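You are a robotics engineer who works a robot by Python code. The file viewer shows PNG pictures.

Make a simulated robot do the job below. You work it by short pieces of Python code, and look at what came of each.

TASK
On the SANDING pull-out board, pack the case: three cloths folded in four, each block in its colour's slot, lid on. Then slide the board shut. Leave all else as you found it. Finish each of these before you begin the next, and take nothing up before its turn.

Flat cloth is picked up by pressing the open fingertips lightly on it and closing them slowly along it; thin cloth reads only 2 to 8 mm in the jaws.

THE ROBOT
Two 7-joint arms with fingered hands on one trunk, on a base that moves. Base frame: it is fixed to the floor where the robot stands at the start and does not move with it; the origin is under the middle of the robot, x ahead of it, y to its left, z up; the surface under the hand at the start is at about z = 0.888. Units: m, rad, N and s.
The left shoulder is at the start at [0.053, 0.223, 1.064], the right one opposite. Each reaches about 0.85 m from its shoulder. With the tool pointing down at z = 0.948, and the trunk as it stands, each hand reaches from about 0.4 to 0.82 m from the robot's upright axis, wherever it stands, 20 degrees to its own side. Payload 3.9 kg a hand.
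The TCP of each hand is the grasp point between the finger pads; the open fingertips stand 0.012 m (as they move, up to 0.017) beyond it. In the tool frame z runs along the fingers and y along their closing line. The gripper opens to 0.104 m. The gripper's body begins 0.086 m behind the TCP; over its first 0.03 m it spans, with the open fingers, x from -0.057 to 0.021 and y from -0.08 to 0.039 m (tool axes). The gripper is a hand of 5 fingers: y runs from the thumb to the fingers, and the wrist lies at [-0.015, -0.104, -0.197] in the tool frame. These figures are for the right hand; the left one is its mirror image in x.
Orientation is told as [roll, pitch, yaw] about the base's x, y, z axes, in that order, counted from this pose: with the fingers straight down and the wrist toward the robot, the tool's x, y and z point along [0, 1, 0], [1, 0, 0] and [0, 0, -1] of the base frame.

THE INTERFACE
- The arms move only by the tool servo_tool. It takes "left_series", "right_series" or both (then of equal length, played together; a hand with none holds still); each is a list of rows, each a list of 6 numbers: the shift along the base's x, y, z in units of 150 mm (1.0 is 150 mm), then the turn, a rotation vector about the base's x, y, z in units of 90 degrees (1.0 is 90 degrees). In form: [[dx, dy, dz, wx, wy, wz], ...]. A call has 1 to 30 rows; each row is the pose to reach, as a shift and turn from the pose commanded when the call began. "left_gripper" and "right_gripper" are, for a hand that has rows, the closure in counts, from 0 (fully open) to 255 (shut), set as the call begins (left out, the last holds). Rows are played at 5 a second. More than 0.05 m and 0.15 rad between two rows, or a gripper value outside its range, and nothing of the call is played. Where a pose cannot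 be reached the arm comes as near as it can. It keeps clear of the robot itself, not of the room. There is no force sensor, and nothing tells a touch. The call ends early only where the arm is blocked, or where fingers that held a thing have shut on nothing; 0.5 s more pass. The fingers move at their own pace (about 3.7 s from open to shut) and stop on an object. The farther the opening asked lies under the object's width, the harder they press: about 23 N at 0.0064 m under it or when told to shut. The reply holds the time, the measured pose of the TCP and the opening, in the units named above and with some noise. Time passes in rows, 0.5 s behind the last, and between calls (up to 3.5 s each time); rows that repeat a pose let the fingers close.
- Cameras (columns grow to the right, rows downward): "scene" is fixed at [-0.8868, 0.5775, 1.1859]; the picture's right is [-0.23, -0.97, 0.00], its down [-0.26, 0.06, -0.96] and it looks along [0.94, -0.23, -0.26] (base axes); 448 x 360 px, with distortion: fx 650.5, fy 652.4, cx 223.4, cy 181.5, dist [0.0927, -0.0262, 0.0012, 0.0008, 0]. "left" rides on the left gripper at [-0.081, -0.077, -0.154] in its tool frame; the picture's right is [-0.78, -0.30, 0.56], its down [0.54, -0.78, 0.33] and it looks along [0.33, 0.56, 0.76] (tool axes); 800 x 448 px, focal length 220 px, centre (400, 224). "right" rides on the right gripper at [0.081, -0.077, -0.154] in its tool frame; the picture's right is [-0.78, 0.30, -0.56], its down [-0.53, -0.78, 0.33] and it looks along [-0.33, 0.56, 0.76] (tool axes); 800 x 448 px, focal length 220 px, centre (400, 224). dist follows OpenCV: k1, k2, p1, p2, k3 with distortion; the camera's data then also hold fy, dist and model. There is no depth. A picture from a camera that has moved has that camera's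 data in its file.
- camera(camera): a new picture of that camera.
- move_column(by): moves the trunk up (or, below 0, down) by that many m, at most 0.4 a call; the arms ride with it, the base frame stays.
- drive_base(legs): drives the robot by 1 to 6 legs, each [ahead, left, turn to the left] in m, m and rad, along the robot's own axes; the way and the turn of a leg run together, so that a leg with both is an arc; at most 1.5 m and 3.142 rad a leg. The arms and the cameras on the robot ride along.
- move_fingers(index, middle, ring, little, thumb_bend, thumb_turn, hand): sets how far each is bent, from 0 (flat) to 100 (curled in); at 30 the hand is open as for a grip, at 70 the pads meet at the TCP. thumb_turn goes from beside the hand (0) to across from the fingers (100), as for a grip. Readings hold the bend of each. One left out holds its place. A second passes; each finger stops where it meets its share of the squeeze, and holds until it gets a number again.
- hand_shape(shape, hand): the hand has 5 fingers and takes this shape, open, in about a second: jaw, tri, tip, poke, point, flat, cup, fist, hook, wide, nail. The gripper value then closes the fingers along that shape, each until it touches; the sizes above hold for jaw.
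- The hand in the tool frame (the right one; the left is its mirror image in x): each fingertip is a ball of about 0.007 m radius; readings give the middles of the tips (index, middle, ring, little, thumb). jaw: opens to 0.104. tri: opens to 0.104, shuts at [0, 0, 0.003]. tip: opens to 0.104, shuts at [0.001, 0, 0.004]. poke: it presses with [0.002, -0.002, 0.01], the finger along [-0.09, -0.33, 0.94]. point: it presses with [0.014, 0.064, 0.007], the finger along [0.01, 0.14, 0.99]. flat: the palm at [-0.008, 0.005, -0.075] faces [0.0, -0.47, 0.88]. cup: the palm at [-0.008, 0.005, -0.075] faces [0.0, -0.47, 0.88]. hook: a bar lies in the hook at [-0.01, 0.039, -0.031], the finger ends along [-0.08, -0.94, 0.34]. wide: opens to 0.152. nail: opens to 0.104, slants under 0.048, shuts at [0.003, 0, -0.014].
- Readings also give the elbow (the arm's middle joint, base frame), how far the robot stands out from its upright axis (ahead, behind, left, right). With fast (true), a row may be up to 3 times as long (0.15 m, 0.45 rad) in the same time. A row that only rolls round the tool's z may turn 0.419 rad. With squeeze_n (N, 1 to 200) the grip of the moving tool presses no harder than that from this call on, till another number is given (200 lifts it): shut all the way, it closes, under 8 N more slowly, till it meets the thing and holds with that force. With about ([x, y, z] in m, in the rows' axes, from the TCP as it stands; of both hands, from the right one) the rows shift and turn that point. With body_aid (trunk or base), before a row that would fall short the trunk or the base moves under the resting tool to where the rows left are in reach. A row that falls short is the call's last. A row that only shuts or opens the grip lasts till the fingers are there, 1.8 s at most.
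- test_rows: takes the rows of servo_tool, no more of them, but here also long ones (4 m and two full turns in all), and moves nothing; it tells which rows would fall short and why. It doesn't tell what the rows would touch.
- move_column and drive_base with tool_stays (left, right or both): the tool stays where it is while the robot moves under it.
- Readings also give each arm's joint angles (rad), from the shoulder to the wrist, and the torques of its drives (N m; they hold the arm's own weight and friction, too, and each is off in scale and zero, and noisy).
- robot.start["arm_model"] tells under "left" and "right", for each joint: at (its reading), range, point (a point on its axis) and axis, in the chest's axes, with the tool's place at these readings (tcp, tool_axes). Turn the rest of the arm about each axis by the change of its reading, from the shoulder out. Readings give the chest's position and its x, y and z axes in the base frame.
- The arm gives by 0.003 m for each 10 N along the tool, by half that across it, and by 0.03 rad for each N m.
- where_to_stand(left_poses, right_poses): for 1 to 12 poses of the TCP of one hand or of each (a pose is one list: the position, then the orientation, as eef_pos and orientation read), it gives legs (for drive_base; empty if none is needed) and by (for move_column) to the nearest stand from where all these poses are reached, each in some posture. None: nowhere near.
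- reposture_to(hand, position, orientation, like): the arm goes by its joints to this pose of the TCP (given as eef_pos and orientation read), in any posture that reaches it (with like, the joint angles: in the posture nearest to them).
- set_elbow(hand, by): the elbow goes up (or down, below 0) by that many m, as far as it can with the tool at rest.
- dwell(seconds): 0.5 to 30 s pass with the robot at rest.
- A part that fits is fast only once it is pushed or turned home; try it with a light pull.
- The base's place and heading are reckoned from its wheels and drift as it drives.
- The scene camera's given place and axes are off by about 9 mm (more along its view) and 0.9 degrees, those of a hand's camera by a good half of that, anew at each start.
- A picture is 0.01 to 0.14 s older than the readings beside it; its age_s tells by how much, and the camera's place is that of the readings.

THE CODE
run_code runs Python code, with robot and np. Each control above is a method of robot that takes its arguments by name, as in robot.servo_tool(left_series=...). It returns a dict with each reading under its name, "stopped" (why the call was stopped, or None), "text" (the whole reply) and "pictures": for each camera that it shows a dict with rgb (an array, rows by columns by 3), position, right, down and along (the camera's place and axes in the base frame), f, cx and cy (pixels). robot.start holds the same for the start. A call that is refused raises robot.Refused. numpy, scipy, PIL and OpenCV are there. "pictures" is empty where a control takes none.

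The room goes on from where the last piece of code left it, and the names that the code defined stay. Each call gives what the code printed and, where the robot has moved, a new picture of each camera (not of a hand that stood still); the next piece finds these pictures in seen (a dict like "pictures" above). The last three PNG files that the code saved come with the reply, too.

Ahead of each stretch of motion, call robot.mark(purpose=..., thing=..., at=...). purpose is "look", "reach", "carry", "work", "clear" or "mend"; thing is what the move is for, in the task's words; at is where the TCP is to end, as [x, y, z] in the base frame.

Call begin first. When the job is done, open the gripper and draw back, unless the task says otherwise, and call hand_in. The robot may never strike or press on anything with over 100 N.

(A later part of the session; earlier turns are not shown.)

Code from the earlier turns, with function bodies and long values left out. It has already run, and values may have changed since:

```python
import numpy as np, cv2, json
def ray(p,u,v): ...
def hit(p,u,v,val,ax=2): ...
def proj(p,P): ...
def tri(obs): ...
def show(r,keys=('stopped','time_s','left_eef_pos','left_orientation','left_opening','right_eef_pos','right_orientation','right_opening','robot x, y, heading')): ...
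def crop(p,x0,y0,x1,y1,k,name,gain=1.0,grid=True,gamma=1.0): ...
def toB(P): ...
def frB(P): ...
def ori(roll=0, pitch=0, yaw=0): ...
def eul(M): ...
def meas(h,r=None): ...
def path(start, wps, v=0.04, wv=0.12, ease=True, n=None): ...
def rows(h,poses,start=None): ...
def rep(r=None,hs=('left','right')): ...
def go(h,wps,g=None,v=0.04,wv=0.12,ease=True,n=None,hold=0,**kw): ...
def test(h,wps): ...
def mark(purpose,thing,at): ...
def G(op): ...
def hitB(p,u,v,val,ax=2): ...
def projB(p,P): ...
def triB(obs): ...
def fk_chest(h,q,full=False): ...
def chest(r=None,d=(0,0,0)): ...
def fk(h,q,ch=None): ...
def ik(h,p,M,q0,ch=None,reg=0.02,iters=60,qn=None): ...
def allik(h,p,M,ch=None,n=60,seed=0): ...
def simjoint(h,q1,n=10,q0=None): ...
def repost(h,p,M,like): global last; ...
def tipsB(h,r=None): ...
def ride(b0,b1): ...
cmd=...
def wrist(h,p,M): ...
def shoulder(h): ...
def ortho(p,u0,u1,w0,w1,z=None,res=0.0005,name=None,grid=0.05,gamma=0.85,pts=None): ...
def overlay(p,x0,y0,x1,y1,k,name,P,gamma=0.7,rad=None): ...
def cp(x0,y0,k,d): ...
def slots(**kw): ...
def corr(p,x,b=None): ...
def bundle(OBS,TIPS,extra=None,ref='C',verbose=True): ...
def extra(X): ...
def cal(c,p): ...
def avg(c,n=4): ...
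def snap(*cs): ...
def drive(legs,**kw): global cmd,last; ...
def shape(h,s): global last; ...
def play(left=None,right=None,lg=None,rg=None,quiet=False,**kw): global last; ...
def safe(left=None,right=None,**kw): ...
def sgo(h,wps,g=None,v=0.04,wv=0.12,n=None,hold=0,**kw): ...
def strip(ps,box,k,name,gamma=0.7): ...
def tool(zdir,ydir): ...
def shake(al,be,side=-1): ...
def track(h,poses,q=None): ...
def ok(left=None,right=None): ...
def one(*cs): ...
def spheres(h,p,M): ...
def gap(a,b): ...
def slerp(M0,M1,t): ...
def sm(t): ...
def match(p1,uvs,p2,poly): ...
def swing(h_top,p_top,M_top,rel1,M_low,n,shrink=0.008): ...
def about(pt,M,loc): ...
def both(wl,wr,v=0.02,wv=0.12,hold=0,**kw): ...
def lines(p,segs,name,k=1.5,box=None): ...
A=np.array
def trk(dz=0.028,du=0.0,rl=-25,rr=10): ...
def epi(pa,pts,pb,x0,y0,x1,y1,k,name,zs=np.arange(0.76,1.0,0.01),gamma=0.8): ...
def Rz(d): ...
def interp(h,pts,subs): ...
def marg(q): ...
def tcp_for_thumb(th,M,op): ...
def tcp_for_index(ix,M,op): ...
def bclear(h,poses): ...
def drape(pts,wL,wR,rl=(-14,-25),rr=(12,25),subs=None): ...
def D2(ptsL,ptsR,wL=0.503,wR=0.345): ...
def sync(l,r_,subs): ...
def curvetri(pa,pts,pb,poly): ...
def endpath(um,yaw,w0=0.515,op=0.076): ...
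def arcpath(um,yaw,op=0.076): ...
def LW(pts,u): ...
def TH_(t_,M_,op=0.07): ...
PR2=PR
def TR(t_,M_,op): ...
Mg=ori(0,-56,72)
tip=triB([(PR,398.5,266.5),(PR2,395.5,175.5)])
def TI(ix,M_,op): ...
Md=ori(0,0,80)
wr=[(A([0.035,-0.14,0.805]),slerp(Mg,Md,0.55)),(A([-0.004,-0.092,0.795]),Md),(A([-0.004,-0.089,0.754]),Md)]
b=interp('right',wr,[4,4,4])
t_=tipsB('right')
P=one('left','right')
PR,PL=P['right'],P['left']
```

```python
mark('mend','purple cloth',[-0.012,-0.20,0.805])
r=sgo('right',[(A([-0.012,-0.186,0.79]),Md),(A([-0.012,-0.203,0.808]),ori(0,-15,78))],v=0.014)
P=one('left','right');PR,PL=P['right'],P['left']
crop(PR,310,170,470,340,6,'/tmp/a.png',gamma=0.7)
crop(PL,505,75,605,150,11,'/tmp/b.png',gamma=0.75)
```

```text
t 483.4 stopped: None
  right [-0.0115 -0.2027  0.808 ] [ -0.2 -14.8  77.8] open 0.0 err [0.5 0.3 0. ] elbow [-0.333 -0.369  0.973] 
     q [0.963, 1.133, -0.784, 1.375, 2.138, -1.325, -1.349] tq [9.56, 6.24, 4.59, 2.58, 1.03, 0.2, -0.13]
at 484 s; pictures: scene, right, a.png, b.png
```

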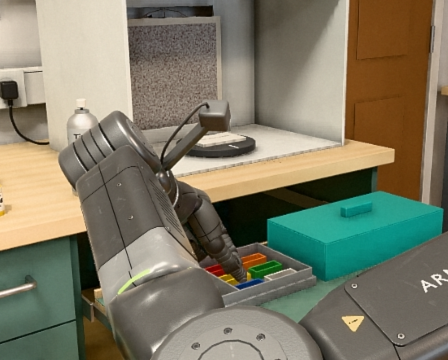

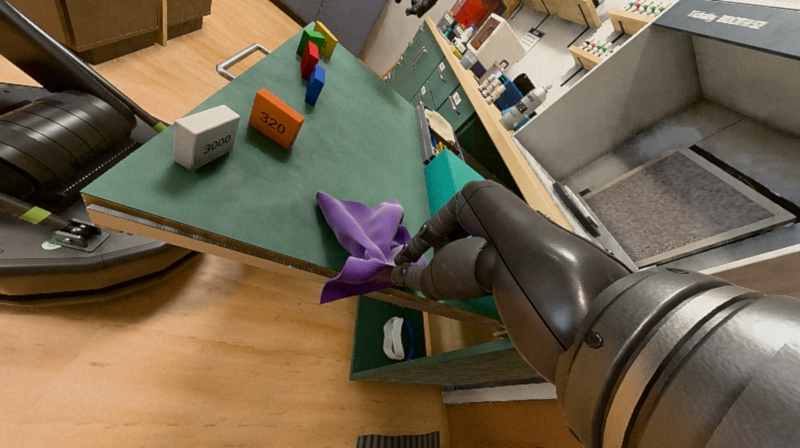

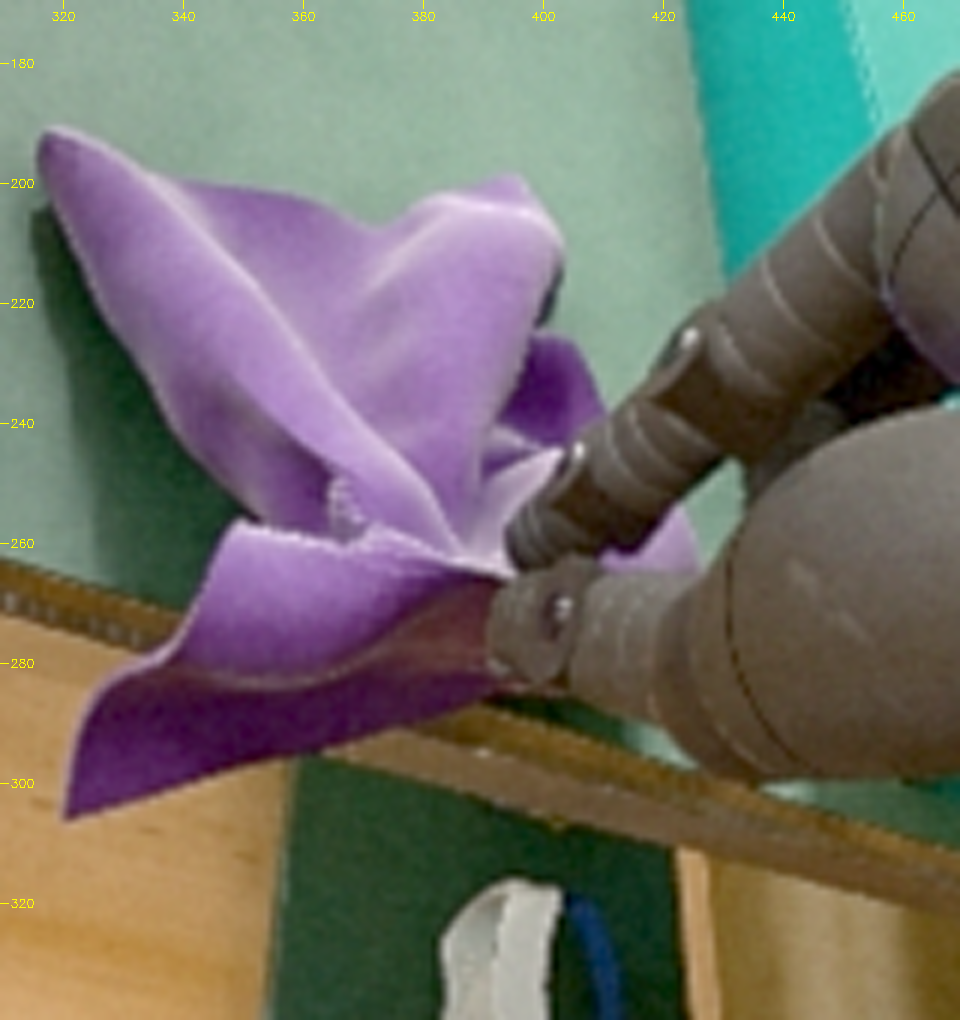

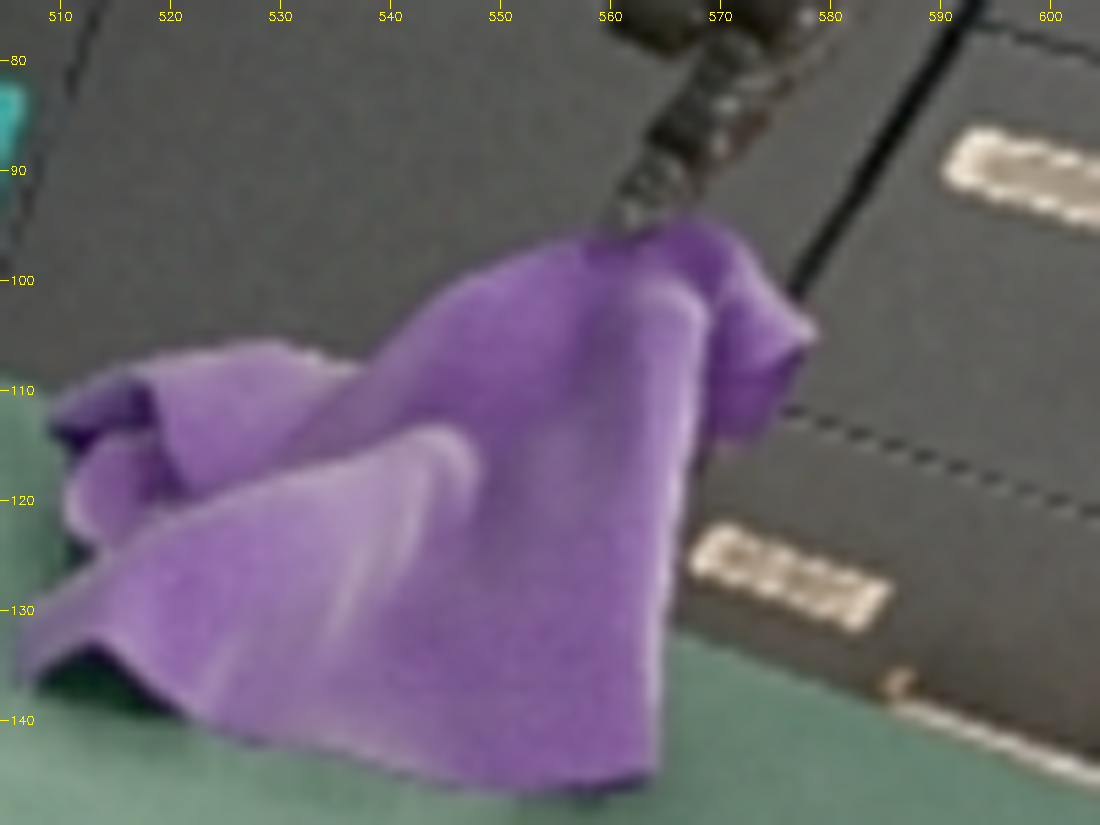

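```python
epi(PR,[(320,305),(324,284),(337,278),(348,257),(365,293),(392,285)],PL,545,80,600,130,18,'/tmp/a.png',zs=np.arange(0.75,0.83,0.01),gamma=0.7)
for px in [(320,305),(324,284),(337,278),(348,257),(365,293)]: print(px,[np.round(hitB(PR,*px,z),3).tolist() for z in(0.76,0.78,0.80)])
```

```text
(320, 305) [[-0.058, -0.234, 0.76], [-0.065, -0.242, 0.78], [-0.072, -0.249, 0.8]]
(324, 284) [[-0.059, -0.217, 0.76], [-0.065, -0.226, 0.78], [-0.072, -0.235, 0.8]]
(337, 278) [[-0.048, -0.208, 0.76], [-0.056, -0.218, 0.78], [-0.064, -0.229, 0.8]]
(348, 257) [[-0.041, -0.183, 0.76], [-0.049, -0.196, 0.78], [-0.058, -0.21, 0.8]]
(365, 293) [[-0.018, -0.215, 0.76], [-0.029, -0.224, 0.78], [-0.041, -0.234, 0.8]]
at 484 s; pictures: a.png
```

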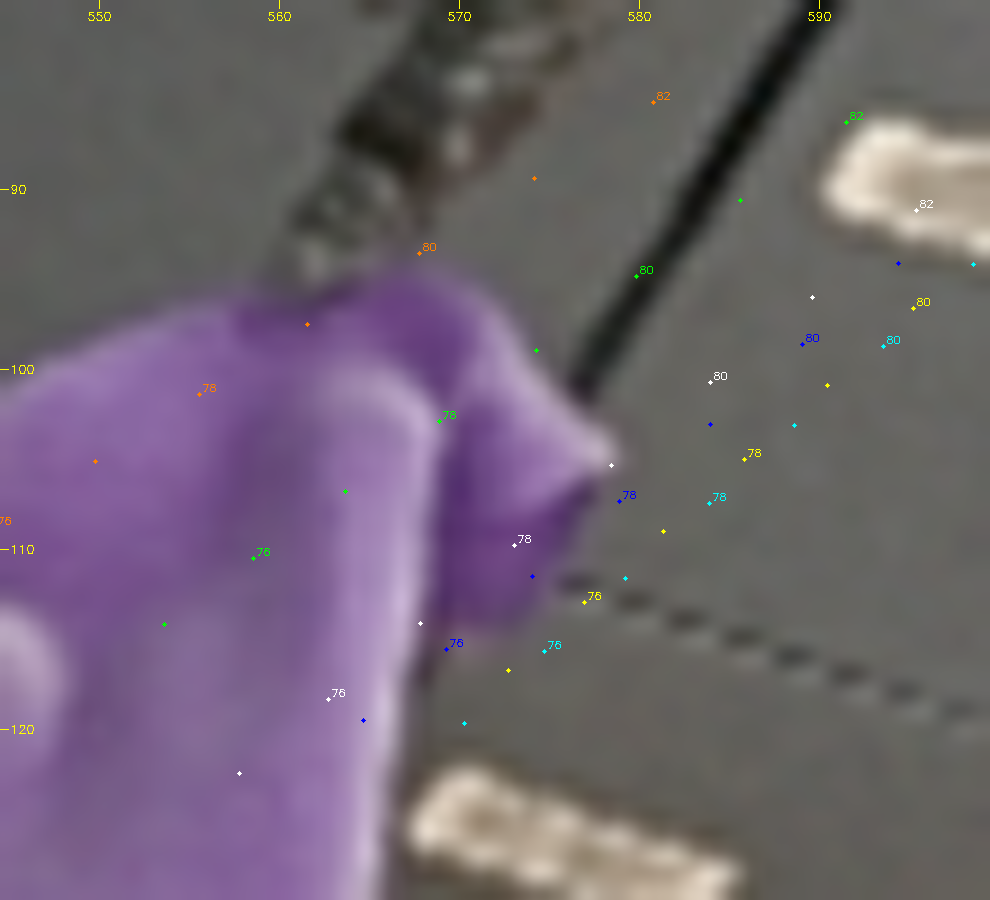

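```python
wr=[(A([-0.005,-0.17,0.90]),ori(0,-10,65)),(A([-0.02,-0.07,0.99]),ori(3,-5,42)),(A([-0.05,0.24,1.0]),ori(10,0,-15))]
wl=[(A([-0.085,0.40,0.945]),ori(-75,0,-10))]
b=path(cmd['right'],wr,0.026,0.1);a=path(cmd['left'],wl,n=len(b));print(len(b),ok(left=a,right=b)[:300],min(gap(x,y) for x,y in zip(a,b)))
mark('carry','purple cloth',wr[-1][0])
r=safe(left=a,right=b,lg=G(0.03))
P=one('left','right','scene');PR,PL,PS=P['right'],P['left'],P['scene']
crop(PR,290,190,450,350,6,'/tmp/a.png',gamma=0.7)
crop(PL,350,110,600,330,4,'/tmp/b.png',gamma=0.7)
```

```text
22 OK 0.1509157341930765
t 489.8 stopped: None
  left [-0.0848  0.3995  0.9442] [-74.8   0.   -9.9] open 0.0324 err [ 0.2 -0.5 -0.8] elbow [-0.449  0.675  0.952] 
     q [-0.024, 1.206, 0.178, 1.943, 2.403, -0.853, 0.199] tq [10.44, 9.85, 8.3, 3.12, 0.73, 0.3, -0.09]
  right [-0.0489  0.2405  1.    ] [  9.8  -0.2 -15. ] open 0.0 err [1.1 0.5 0. ] elbow [-0.14  -0.082  1.168] 
     q [2.023, 0.07, -1.468, 1.761, 1.229, -1.73, 1.957] tq [11.77, 1.93, 4.4, -1.12, -0.79, -0.24, -0.21]
at 490 s; pictures: scene, right, left, a.png, b.png
```

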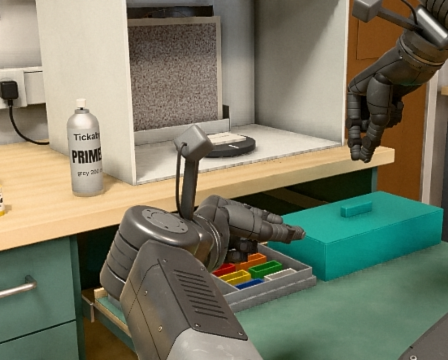

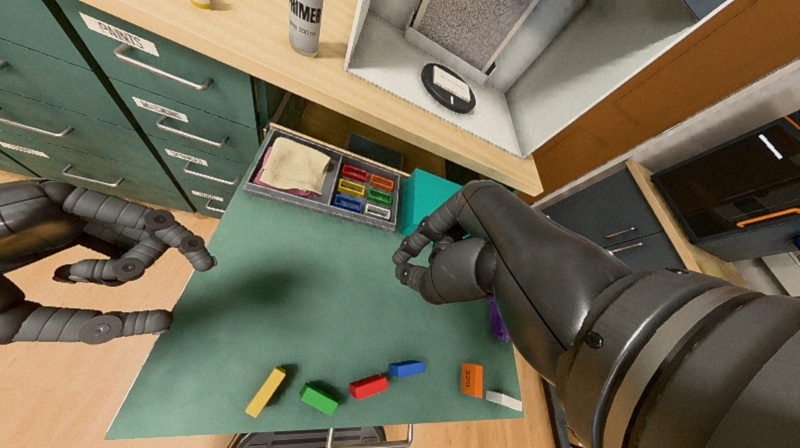

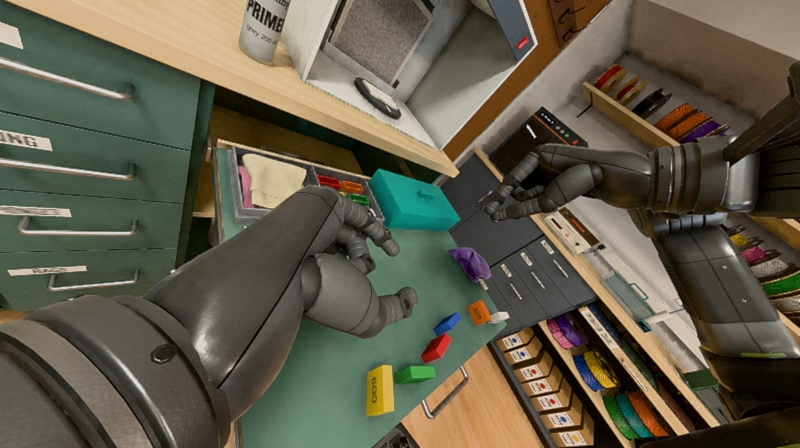

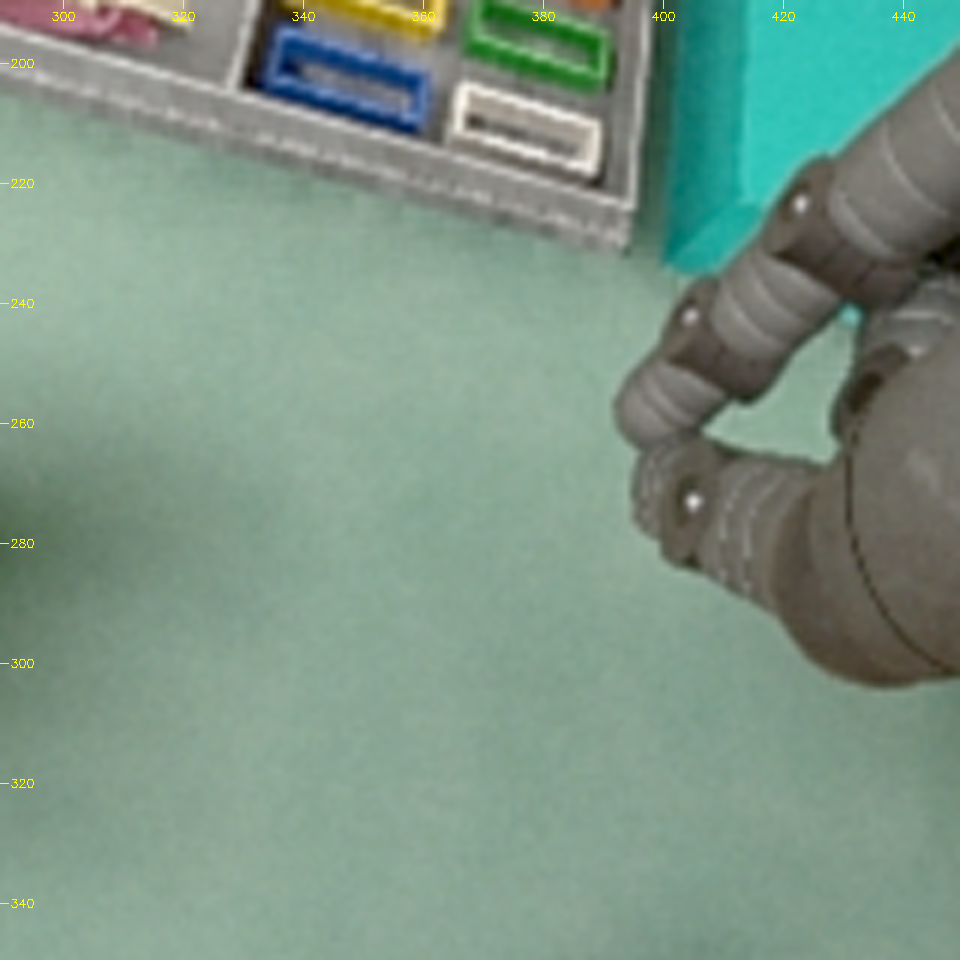

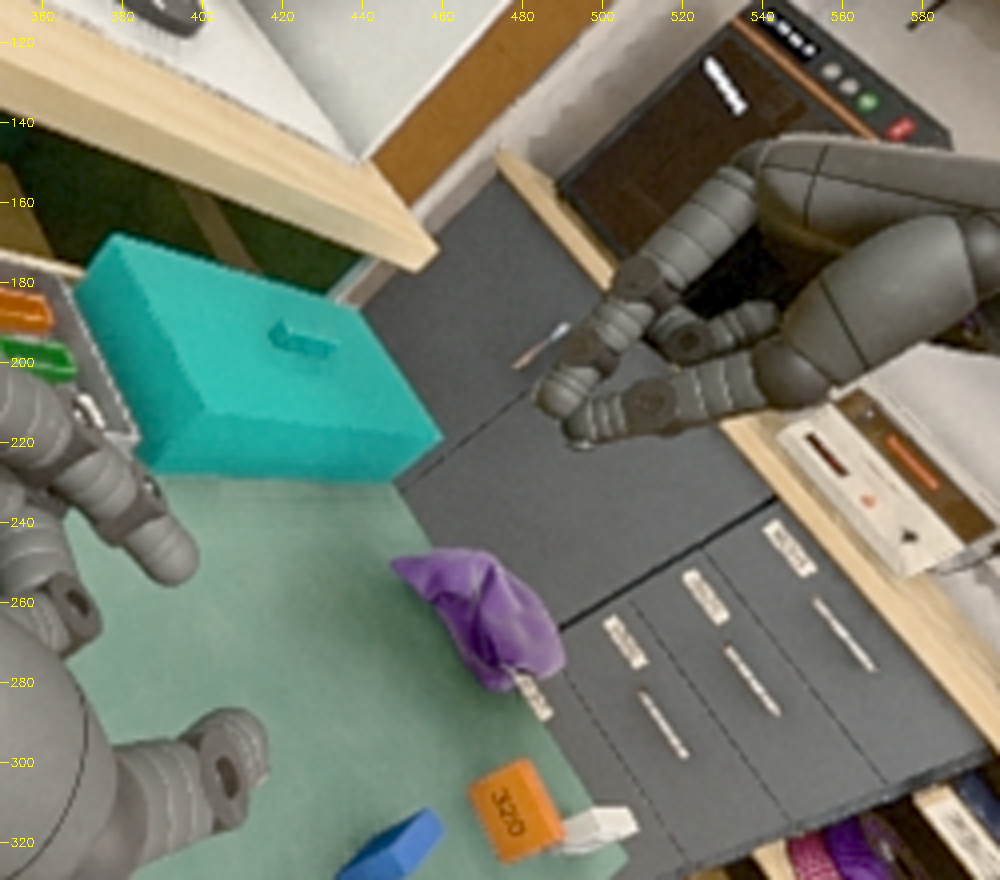

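```python
wr=[(A([-0.03,-0.10,0.92]),ori(5,-8,35)),(A([-0.02,-0.27,0.85]),ori(0,-25,55))]
b=path(cmd['right'],wr,0.035,0.12);print(len(b),ok(right=b)[:300])
mark('mend','purple cloth',wr[-1][0])
r=safe(right=b,rg=G(0.036))
P=one('left','right');PR,PL=P['right'],P['left'];PR3=PR
crop(PR,260,170,440,340,6,'/tmp/a.png',gamma=0.7)
crop(PL,435,230,505,295,14,'/tmp/b.png',gamma=0.7)
```

```text
17 OK
t 493.7 stopped: None
  right [-0.0202 -0.2705  0.8505] [ -0.2 -25.2  55. ] open 0.0365 err [-0.2 -0.5  0.5] elbow [-0.406 -0.404  1.05 ] 
     q [1.358, 1.482, -1.424, 1.482, 2.684, -0.935, -1.487] tq [6.78, 3.69, 4.85, 0.4, 1.04, 0.11, -0.07]
at 494 s; pictures: scene, right, a.png, b.png
```

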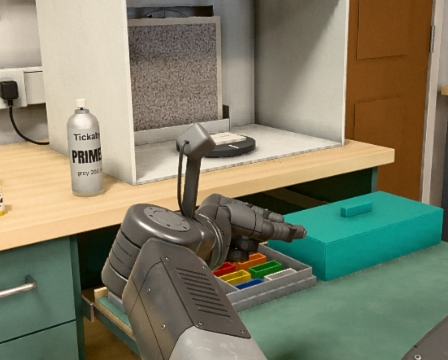

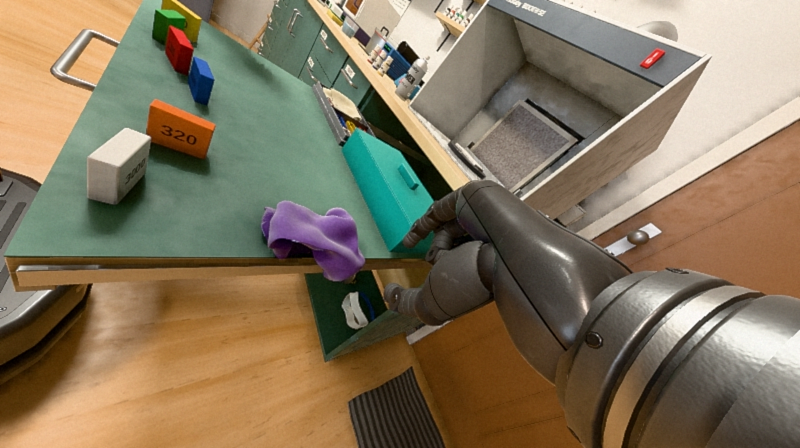

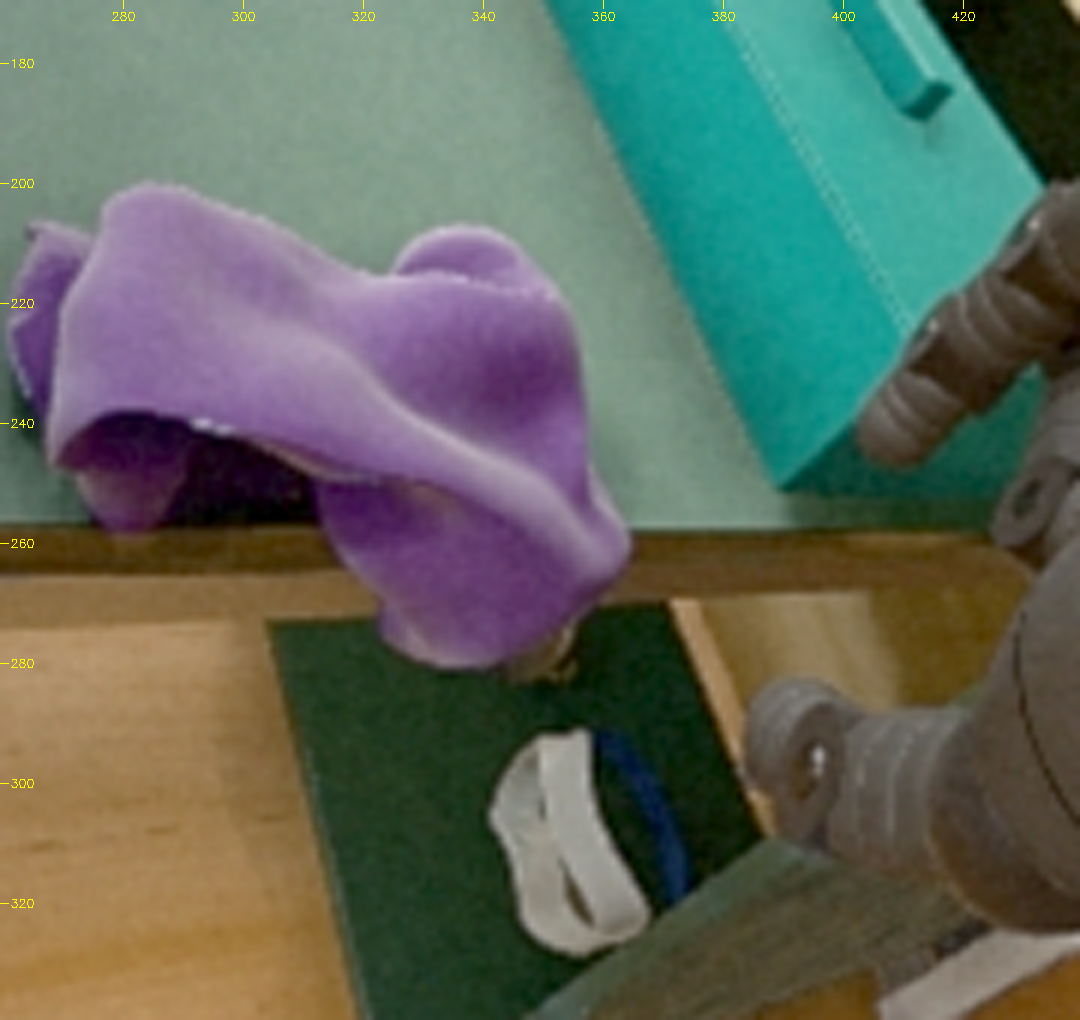

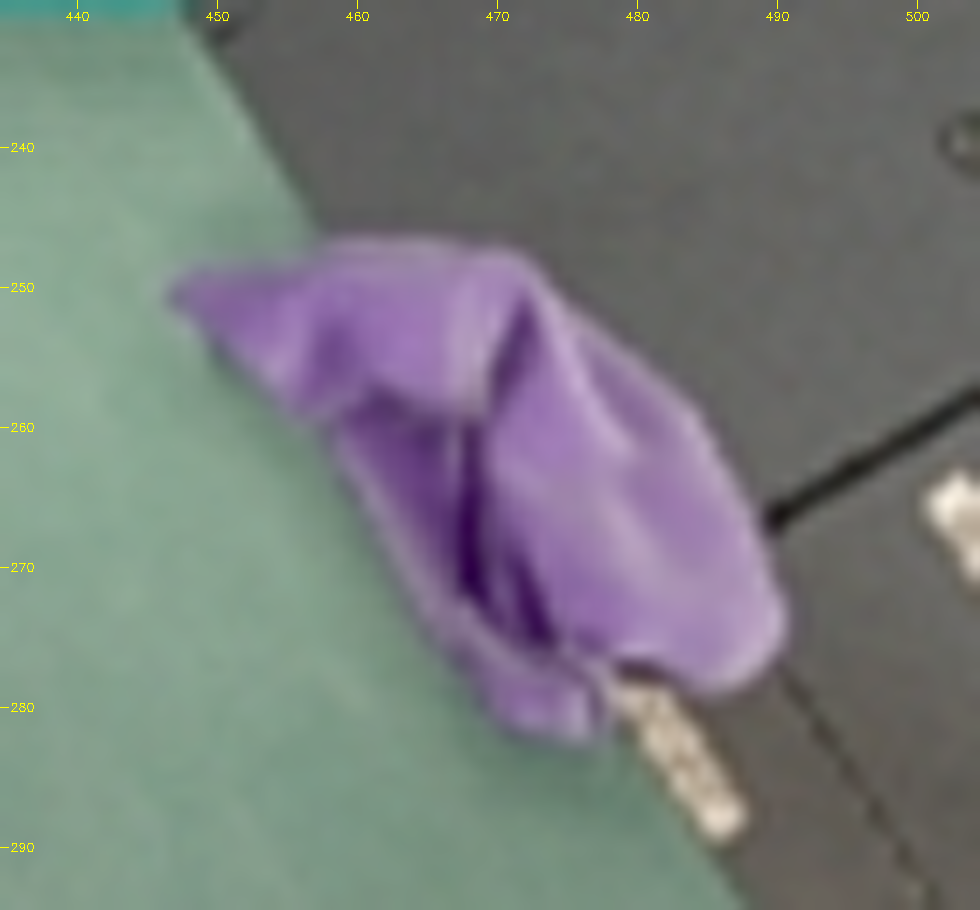

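```python
print(triB([(PR,268,247),(PL,490,275)]),triB([(PR,284,200),(PL,485,279)]))
Mg=ori(0,-52,65)
wr=[(A([-0.055,-0.255,0.785]),Mg)]
b=path(cmd['right'],wr,0.02,0.1);print(len(b),ok(right=b)[:300])
mark('reach','purple cloth',wr[-1][0])
r=safe(right=b)
P=one('left','right');PR,PL=P['right'],P['left'];PR4=PR
crop(PR,310,170,450,320,7,'/tmp/a.png',gamma=0.6)
crop(PR3,255,190,345,275,12,'/tmp/b.png',gamma=0.6)
```

```text
(array([-0.0823, -0.1949,  0.7653]), array([7.6, 2.1])) (array([-0.0766, -0.1373,  0.7741]), array([7.5, 2.6]))
7 OK
t 496.7 stopped: None
  right [-0.0546 -0.255   0.7852] [  0.1 -51.9  64.9] open 0.0365 err [0.4 0.  0.2] elbow [-0.407 -0.369  0.92 ] 
     q [0.328, 1.11, -0.333, 1.143, 2.803, -1.391, -1.866] tq [6.25, 10.85, 3.95, 3.22, 1.27, -0.36, -0.1]
at 497 s; pictures: scene, right, a.png, b.png
```

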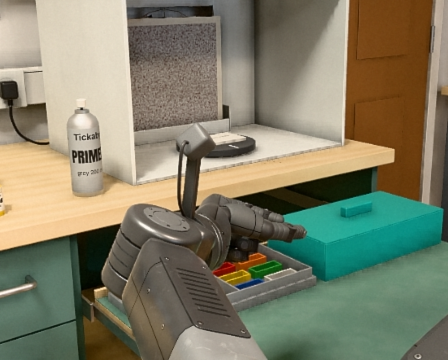

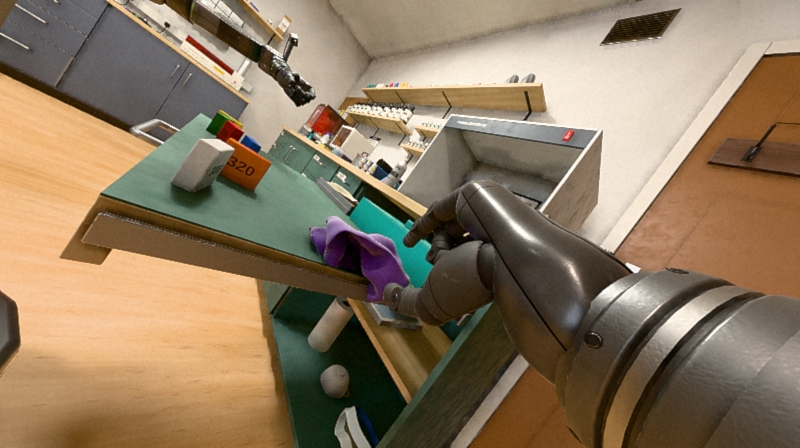

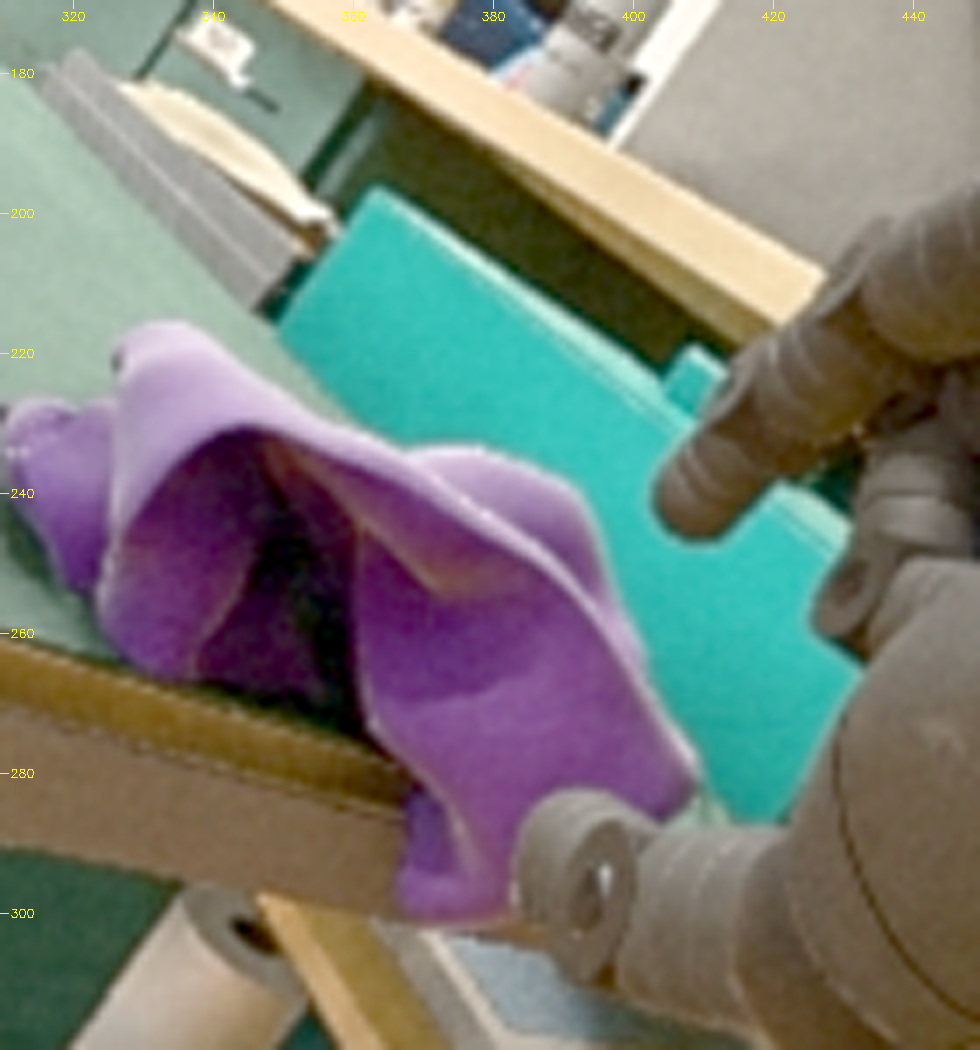

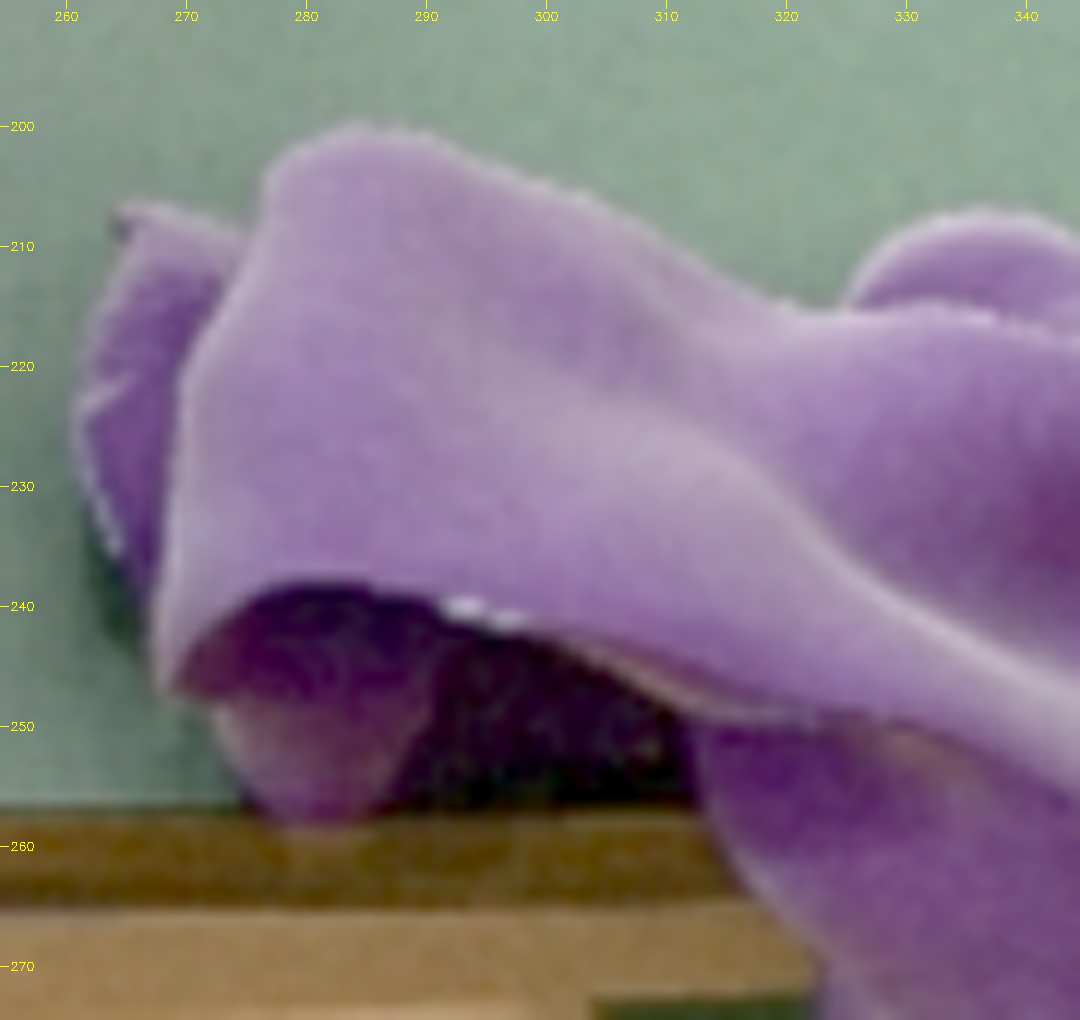

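```python
h1=triB([(PR4,345,231),(PR3,283,238)]);h2=triB([(PR4,324,256),(PR3,268,247)]);h3=triB([(PR4,372,255),(PR3,315,249)]);h4=triB([(PR4,334,216),(PR3,285,200)])
print(h1,h2,h3,h4,sep='\n')
print('low',triB([(PR4,368,299),(PR3,323,276)]),triB([(PR4,409,281),(PR3,364,260)]))
curvetri(PR3,[(274,241),(283,238),(292,239.5),(302,243)],PR4,[(326,250),(332,239),(340,232),(347,231),(355,238),(364,247),(372,255)]);
```

```text
(array([-0.0772, -0.1896,  0.7725]), array([0., 0.]))
(array([-0.0747, -0.1759,  0.7353]), array([2.5, 2.5]))
(array([-0.0379, -0.1971,  0.7636]), array([2.3, 2.3]))
(array([-0.0637, -0.1299,  0.7694]), array([0.7, 0.8]))
low (array([-0.0045, -0.2033,  0.7129]), array([0.7, 0.6])) (array([ 0.0381, -0.2053,  0.7531]), array([1.5, 1.4]))
(274, 241) [-0.0781 -0.1802  0.7546] [0. 0.]
(283, 238) [-0.077  -0.1892  0.7721] [0. 0.]
(292, 239.5) [-0.0681 -0.1902  0.7719] [0. 0.]
(302, 243) [-0.0566 -0.1919  0.769 ] [0. 0.]
at 497 s; pictures: none, as the robot has not moved
```

```python
wr=[TR((-0.069,-0.22,0.756),Mg,0.036),TR((-0.064,-0.184,0.755),Mg,0.036)]
b=interp('right',wr,[4,3])
mark('reach','purple cloth',wr[-1][0])
r=safe(right=b)
r=safe(right=[b[-1]]*7,rg=255,squeeze_n=18)
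t_=tipsB('right');print('tipgap',np.linalg.norm(t_[0]-t_[4]))
P=one('left','right');PR,PL=P['right'],P['left']
crop(PR,330,200,470,340,7,'/tmp/a.png',gamma=0.6)
crop(PL,435,225,515,295,13,'/tmp/b.png',gamma=0.7)
```

```text
t 498.5 stopped: None
  right [-0.0579 -0.171   0.7773] [  0.1 -51.9  64.8] open 0.0365 err [0.4 0.9 0.4] elbow [-0.433 -0.346  0.878] 
     q [0.15, 0.963, -0.115, 1.44, 2.592, -1.182, -1.74] tq [4.71, 9.54, 4.16, 4.56, 1.43, -0.22, -0.17]
t 502.2 stopped: None
  right [-0.058  -0.1714  0.7773] [  0.1 -51.9  64.9] open 0.0 err [0.4 0.5 0.4] elbow [-0.433 -0.346  0.878] 
     q [0.15, 0.963, -0.115, 1.44, 2.592, -1.182, -1.74] tq [5.52, 9.43, 3.83, 4.28, 1.41, -0.27, -0.14]
tipgap 0.01303265130355297
at 502 s; pictures: scene, right, a.png, b.png
```

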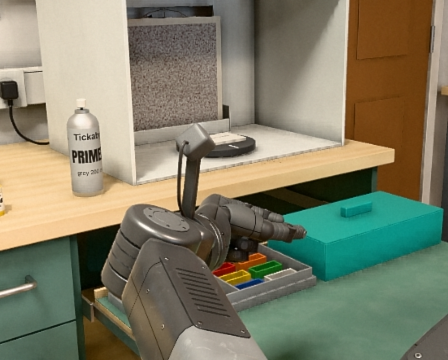

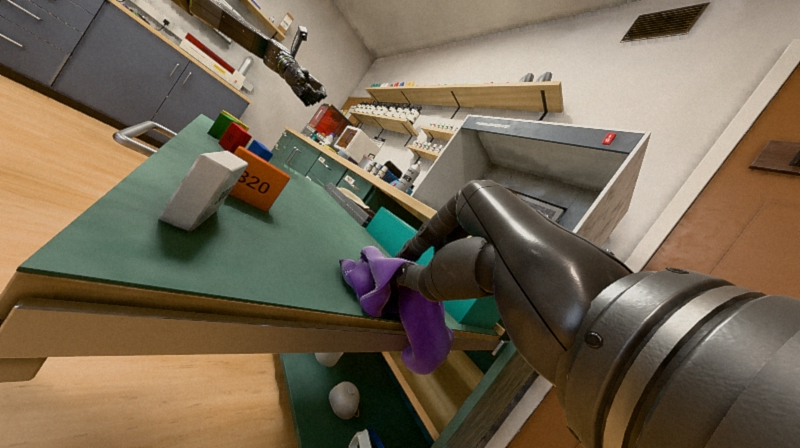

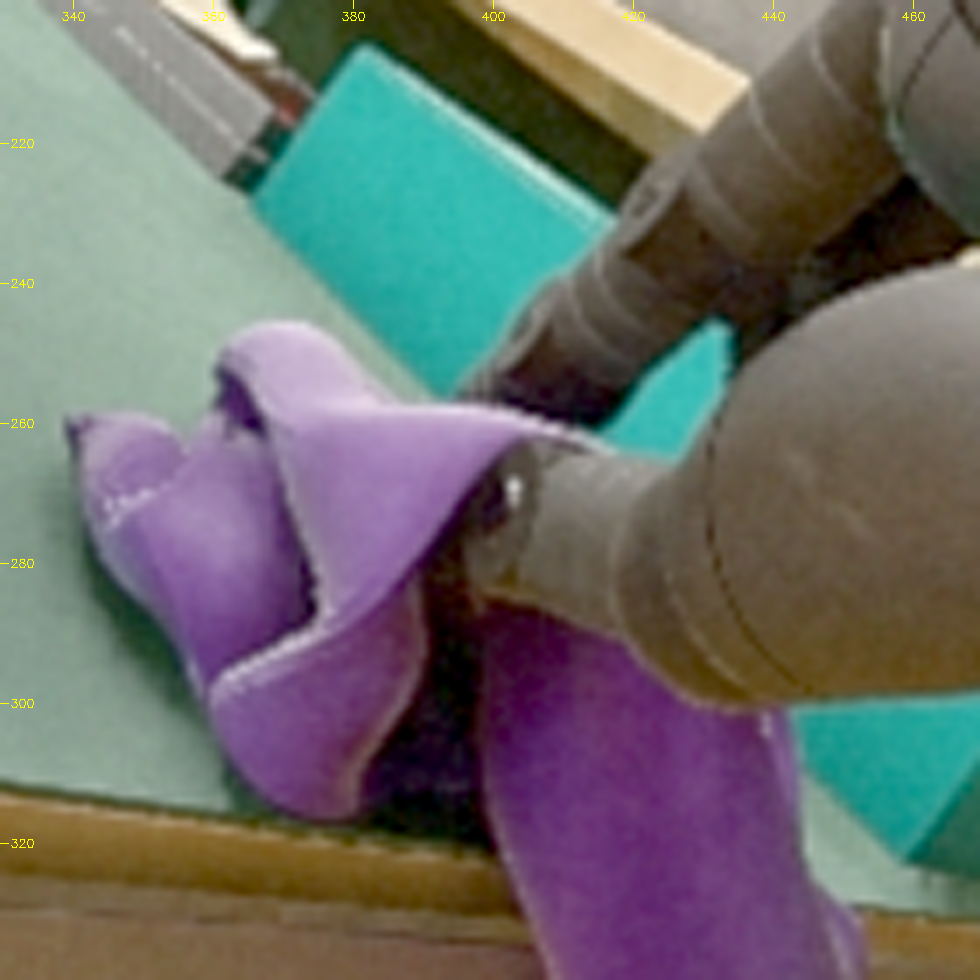

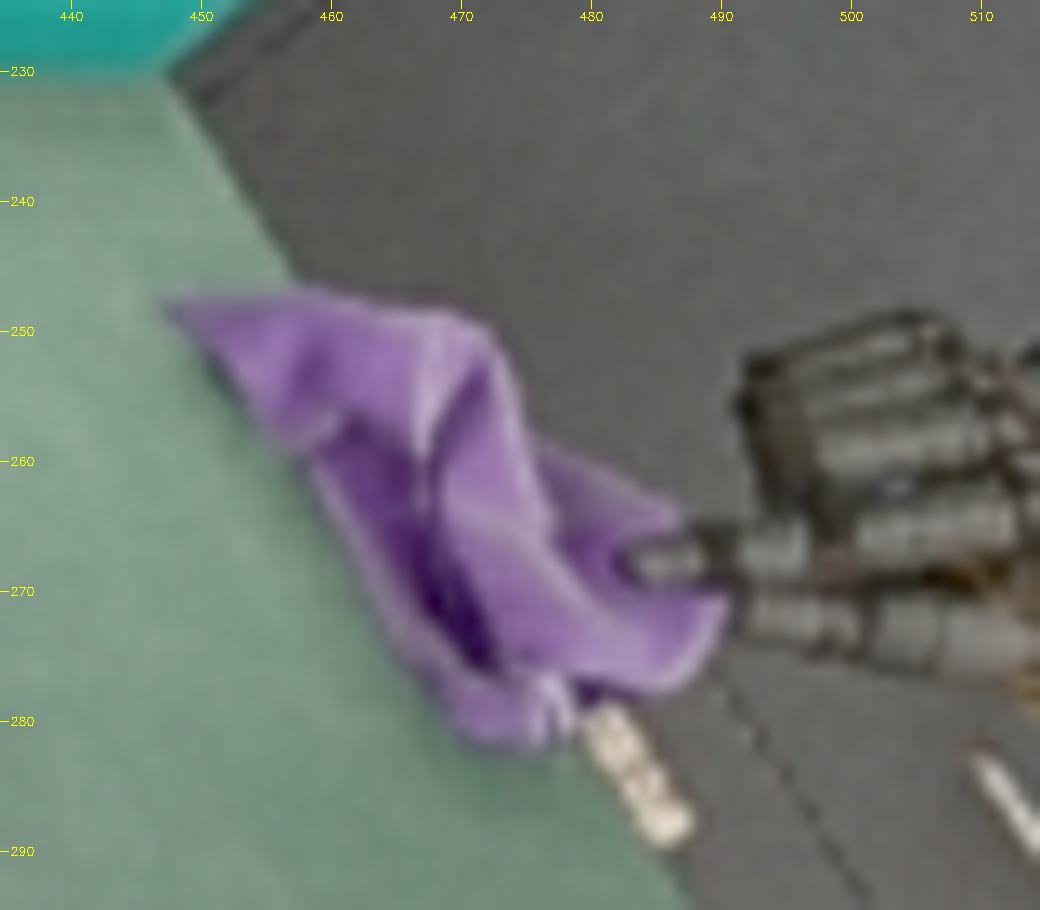

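```python
wr=[(A([-0.04,-0.15,0.84]),ori(0,-40,60)),(A([-0.02,-0.09,0.96]),ori(2,-18,45)),(A([-0.025,0.0,1.01]),ori(5,-5,30)),(A([-0.06,0.24,1.02]),ori(10,0,0))]
wl=[(A([-0.085,0.42,0.90]),ori(-75,0,-10))]
b=path(cmd['right'],wr,0.024,0.1);a=path(cmd['left'],wl,n=len(b));print(len(b),ok(left=a,right=b)[:300],min(gap(x,y) for x,y in zip(a,b)))
mark('carry','purple cloth',wr[-1][0])
r=safe(left=a,right=b)
t_=tipsB('right');print('tipgap',np.linalg.norm(t_[0]-t_[4]))
P=one('left','right','scene');PR,PL,PS=P['right'],P['left'],P['scene']
crop(PR,300,200,460,350,6,'/tmp/a.png',gamma=0.7)
crop(PL,380,110,580,320,5,'/tmp/b.png',gamma=0.7)
crop(PS,290,120,440,350,4,'/tmp/c.png',gamma=0.7)
```

```text
24 OK 0.19633142310688456
t 508.2 stopped: None
  left [-0.0848  0.4198  0.8998] [-74.8   0.   -9.9] open 0.0324 err [ 0.2 -0.2 -0.2] elbow [-0.456  0.666  0.927] 
     q [-0.047, 1.129, 0.161, 1.847, 2.393, -0.932, 0.084] tq [9.47, 9.78, 8.26, 3.79, 0.82, 0.2, -0.09]
  right [-0.0599  0.2404  1.0196] [ 9.8 -0.   0.1] open 0.0 err [ 0.1  0.4 -0.4] elbow [-0.134 -0.104  1.143] 
     q [1.943, 0.133, -1.316, 1.82, 1.19, -1.705, 1.679] tq [11.14, 1.35, 4.6, -1.07, -0.79, 0.02, -0.12]
tipgap 0.014618823482072697
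at 508 s; pictures: scene, right, left, a.png, b.png, c.png
```

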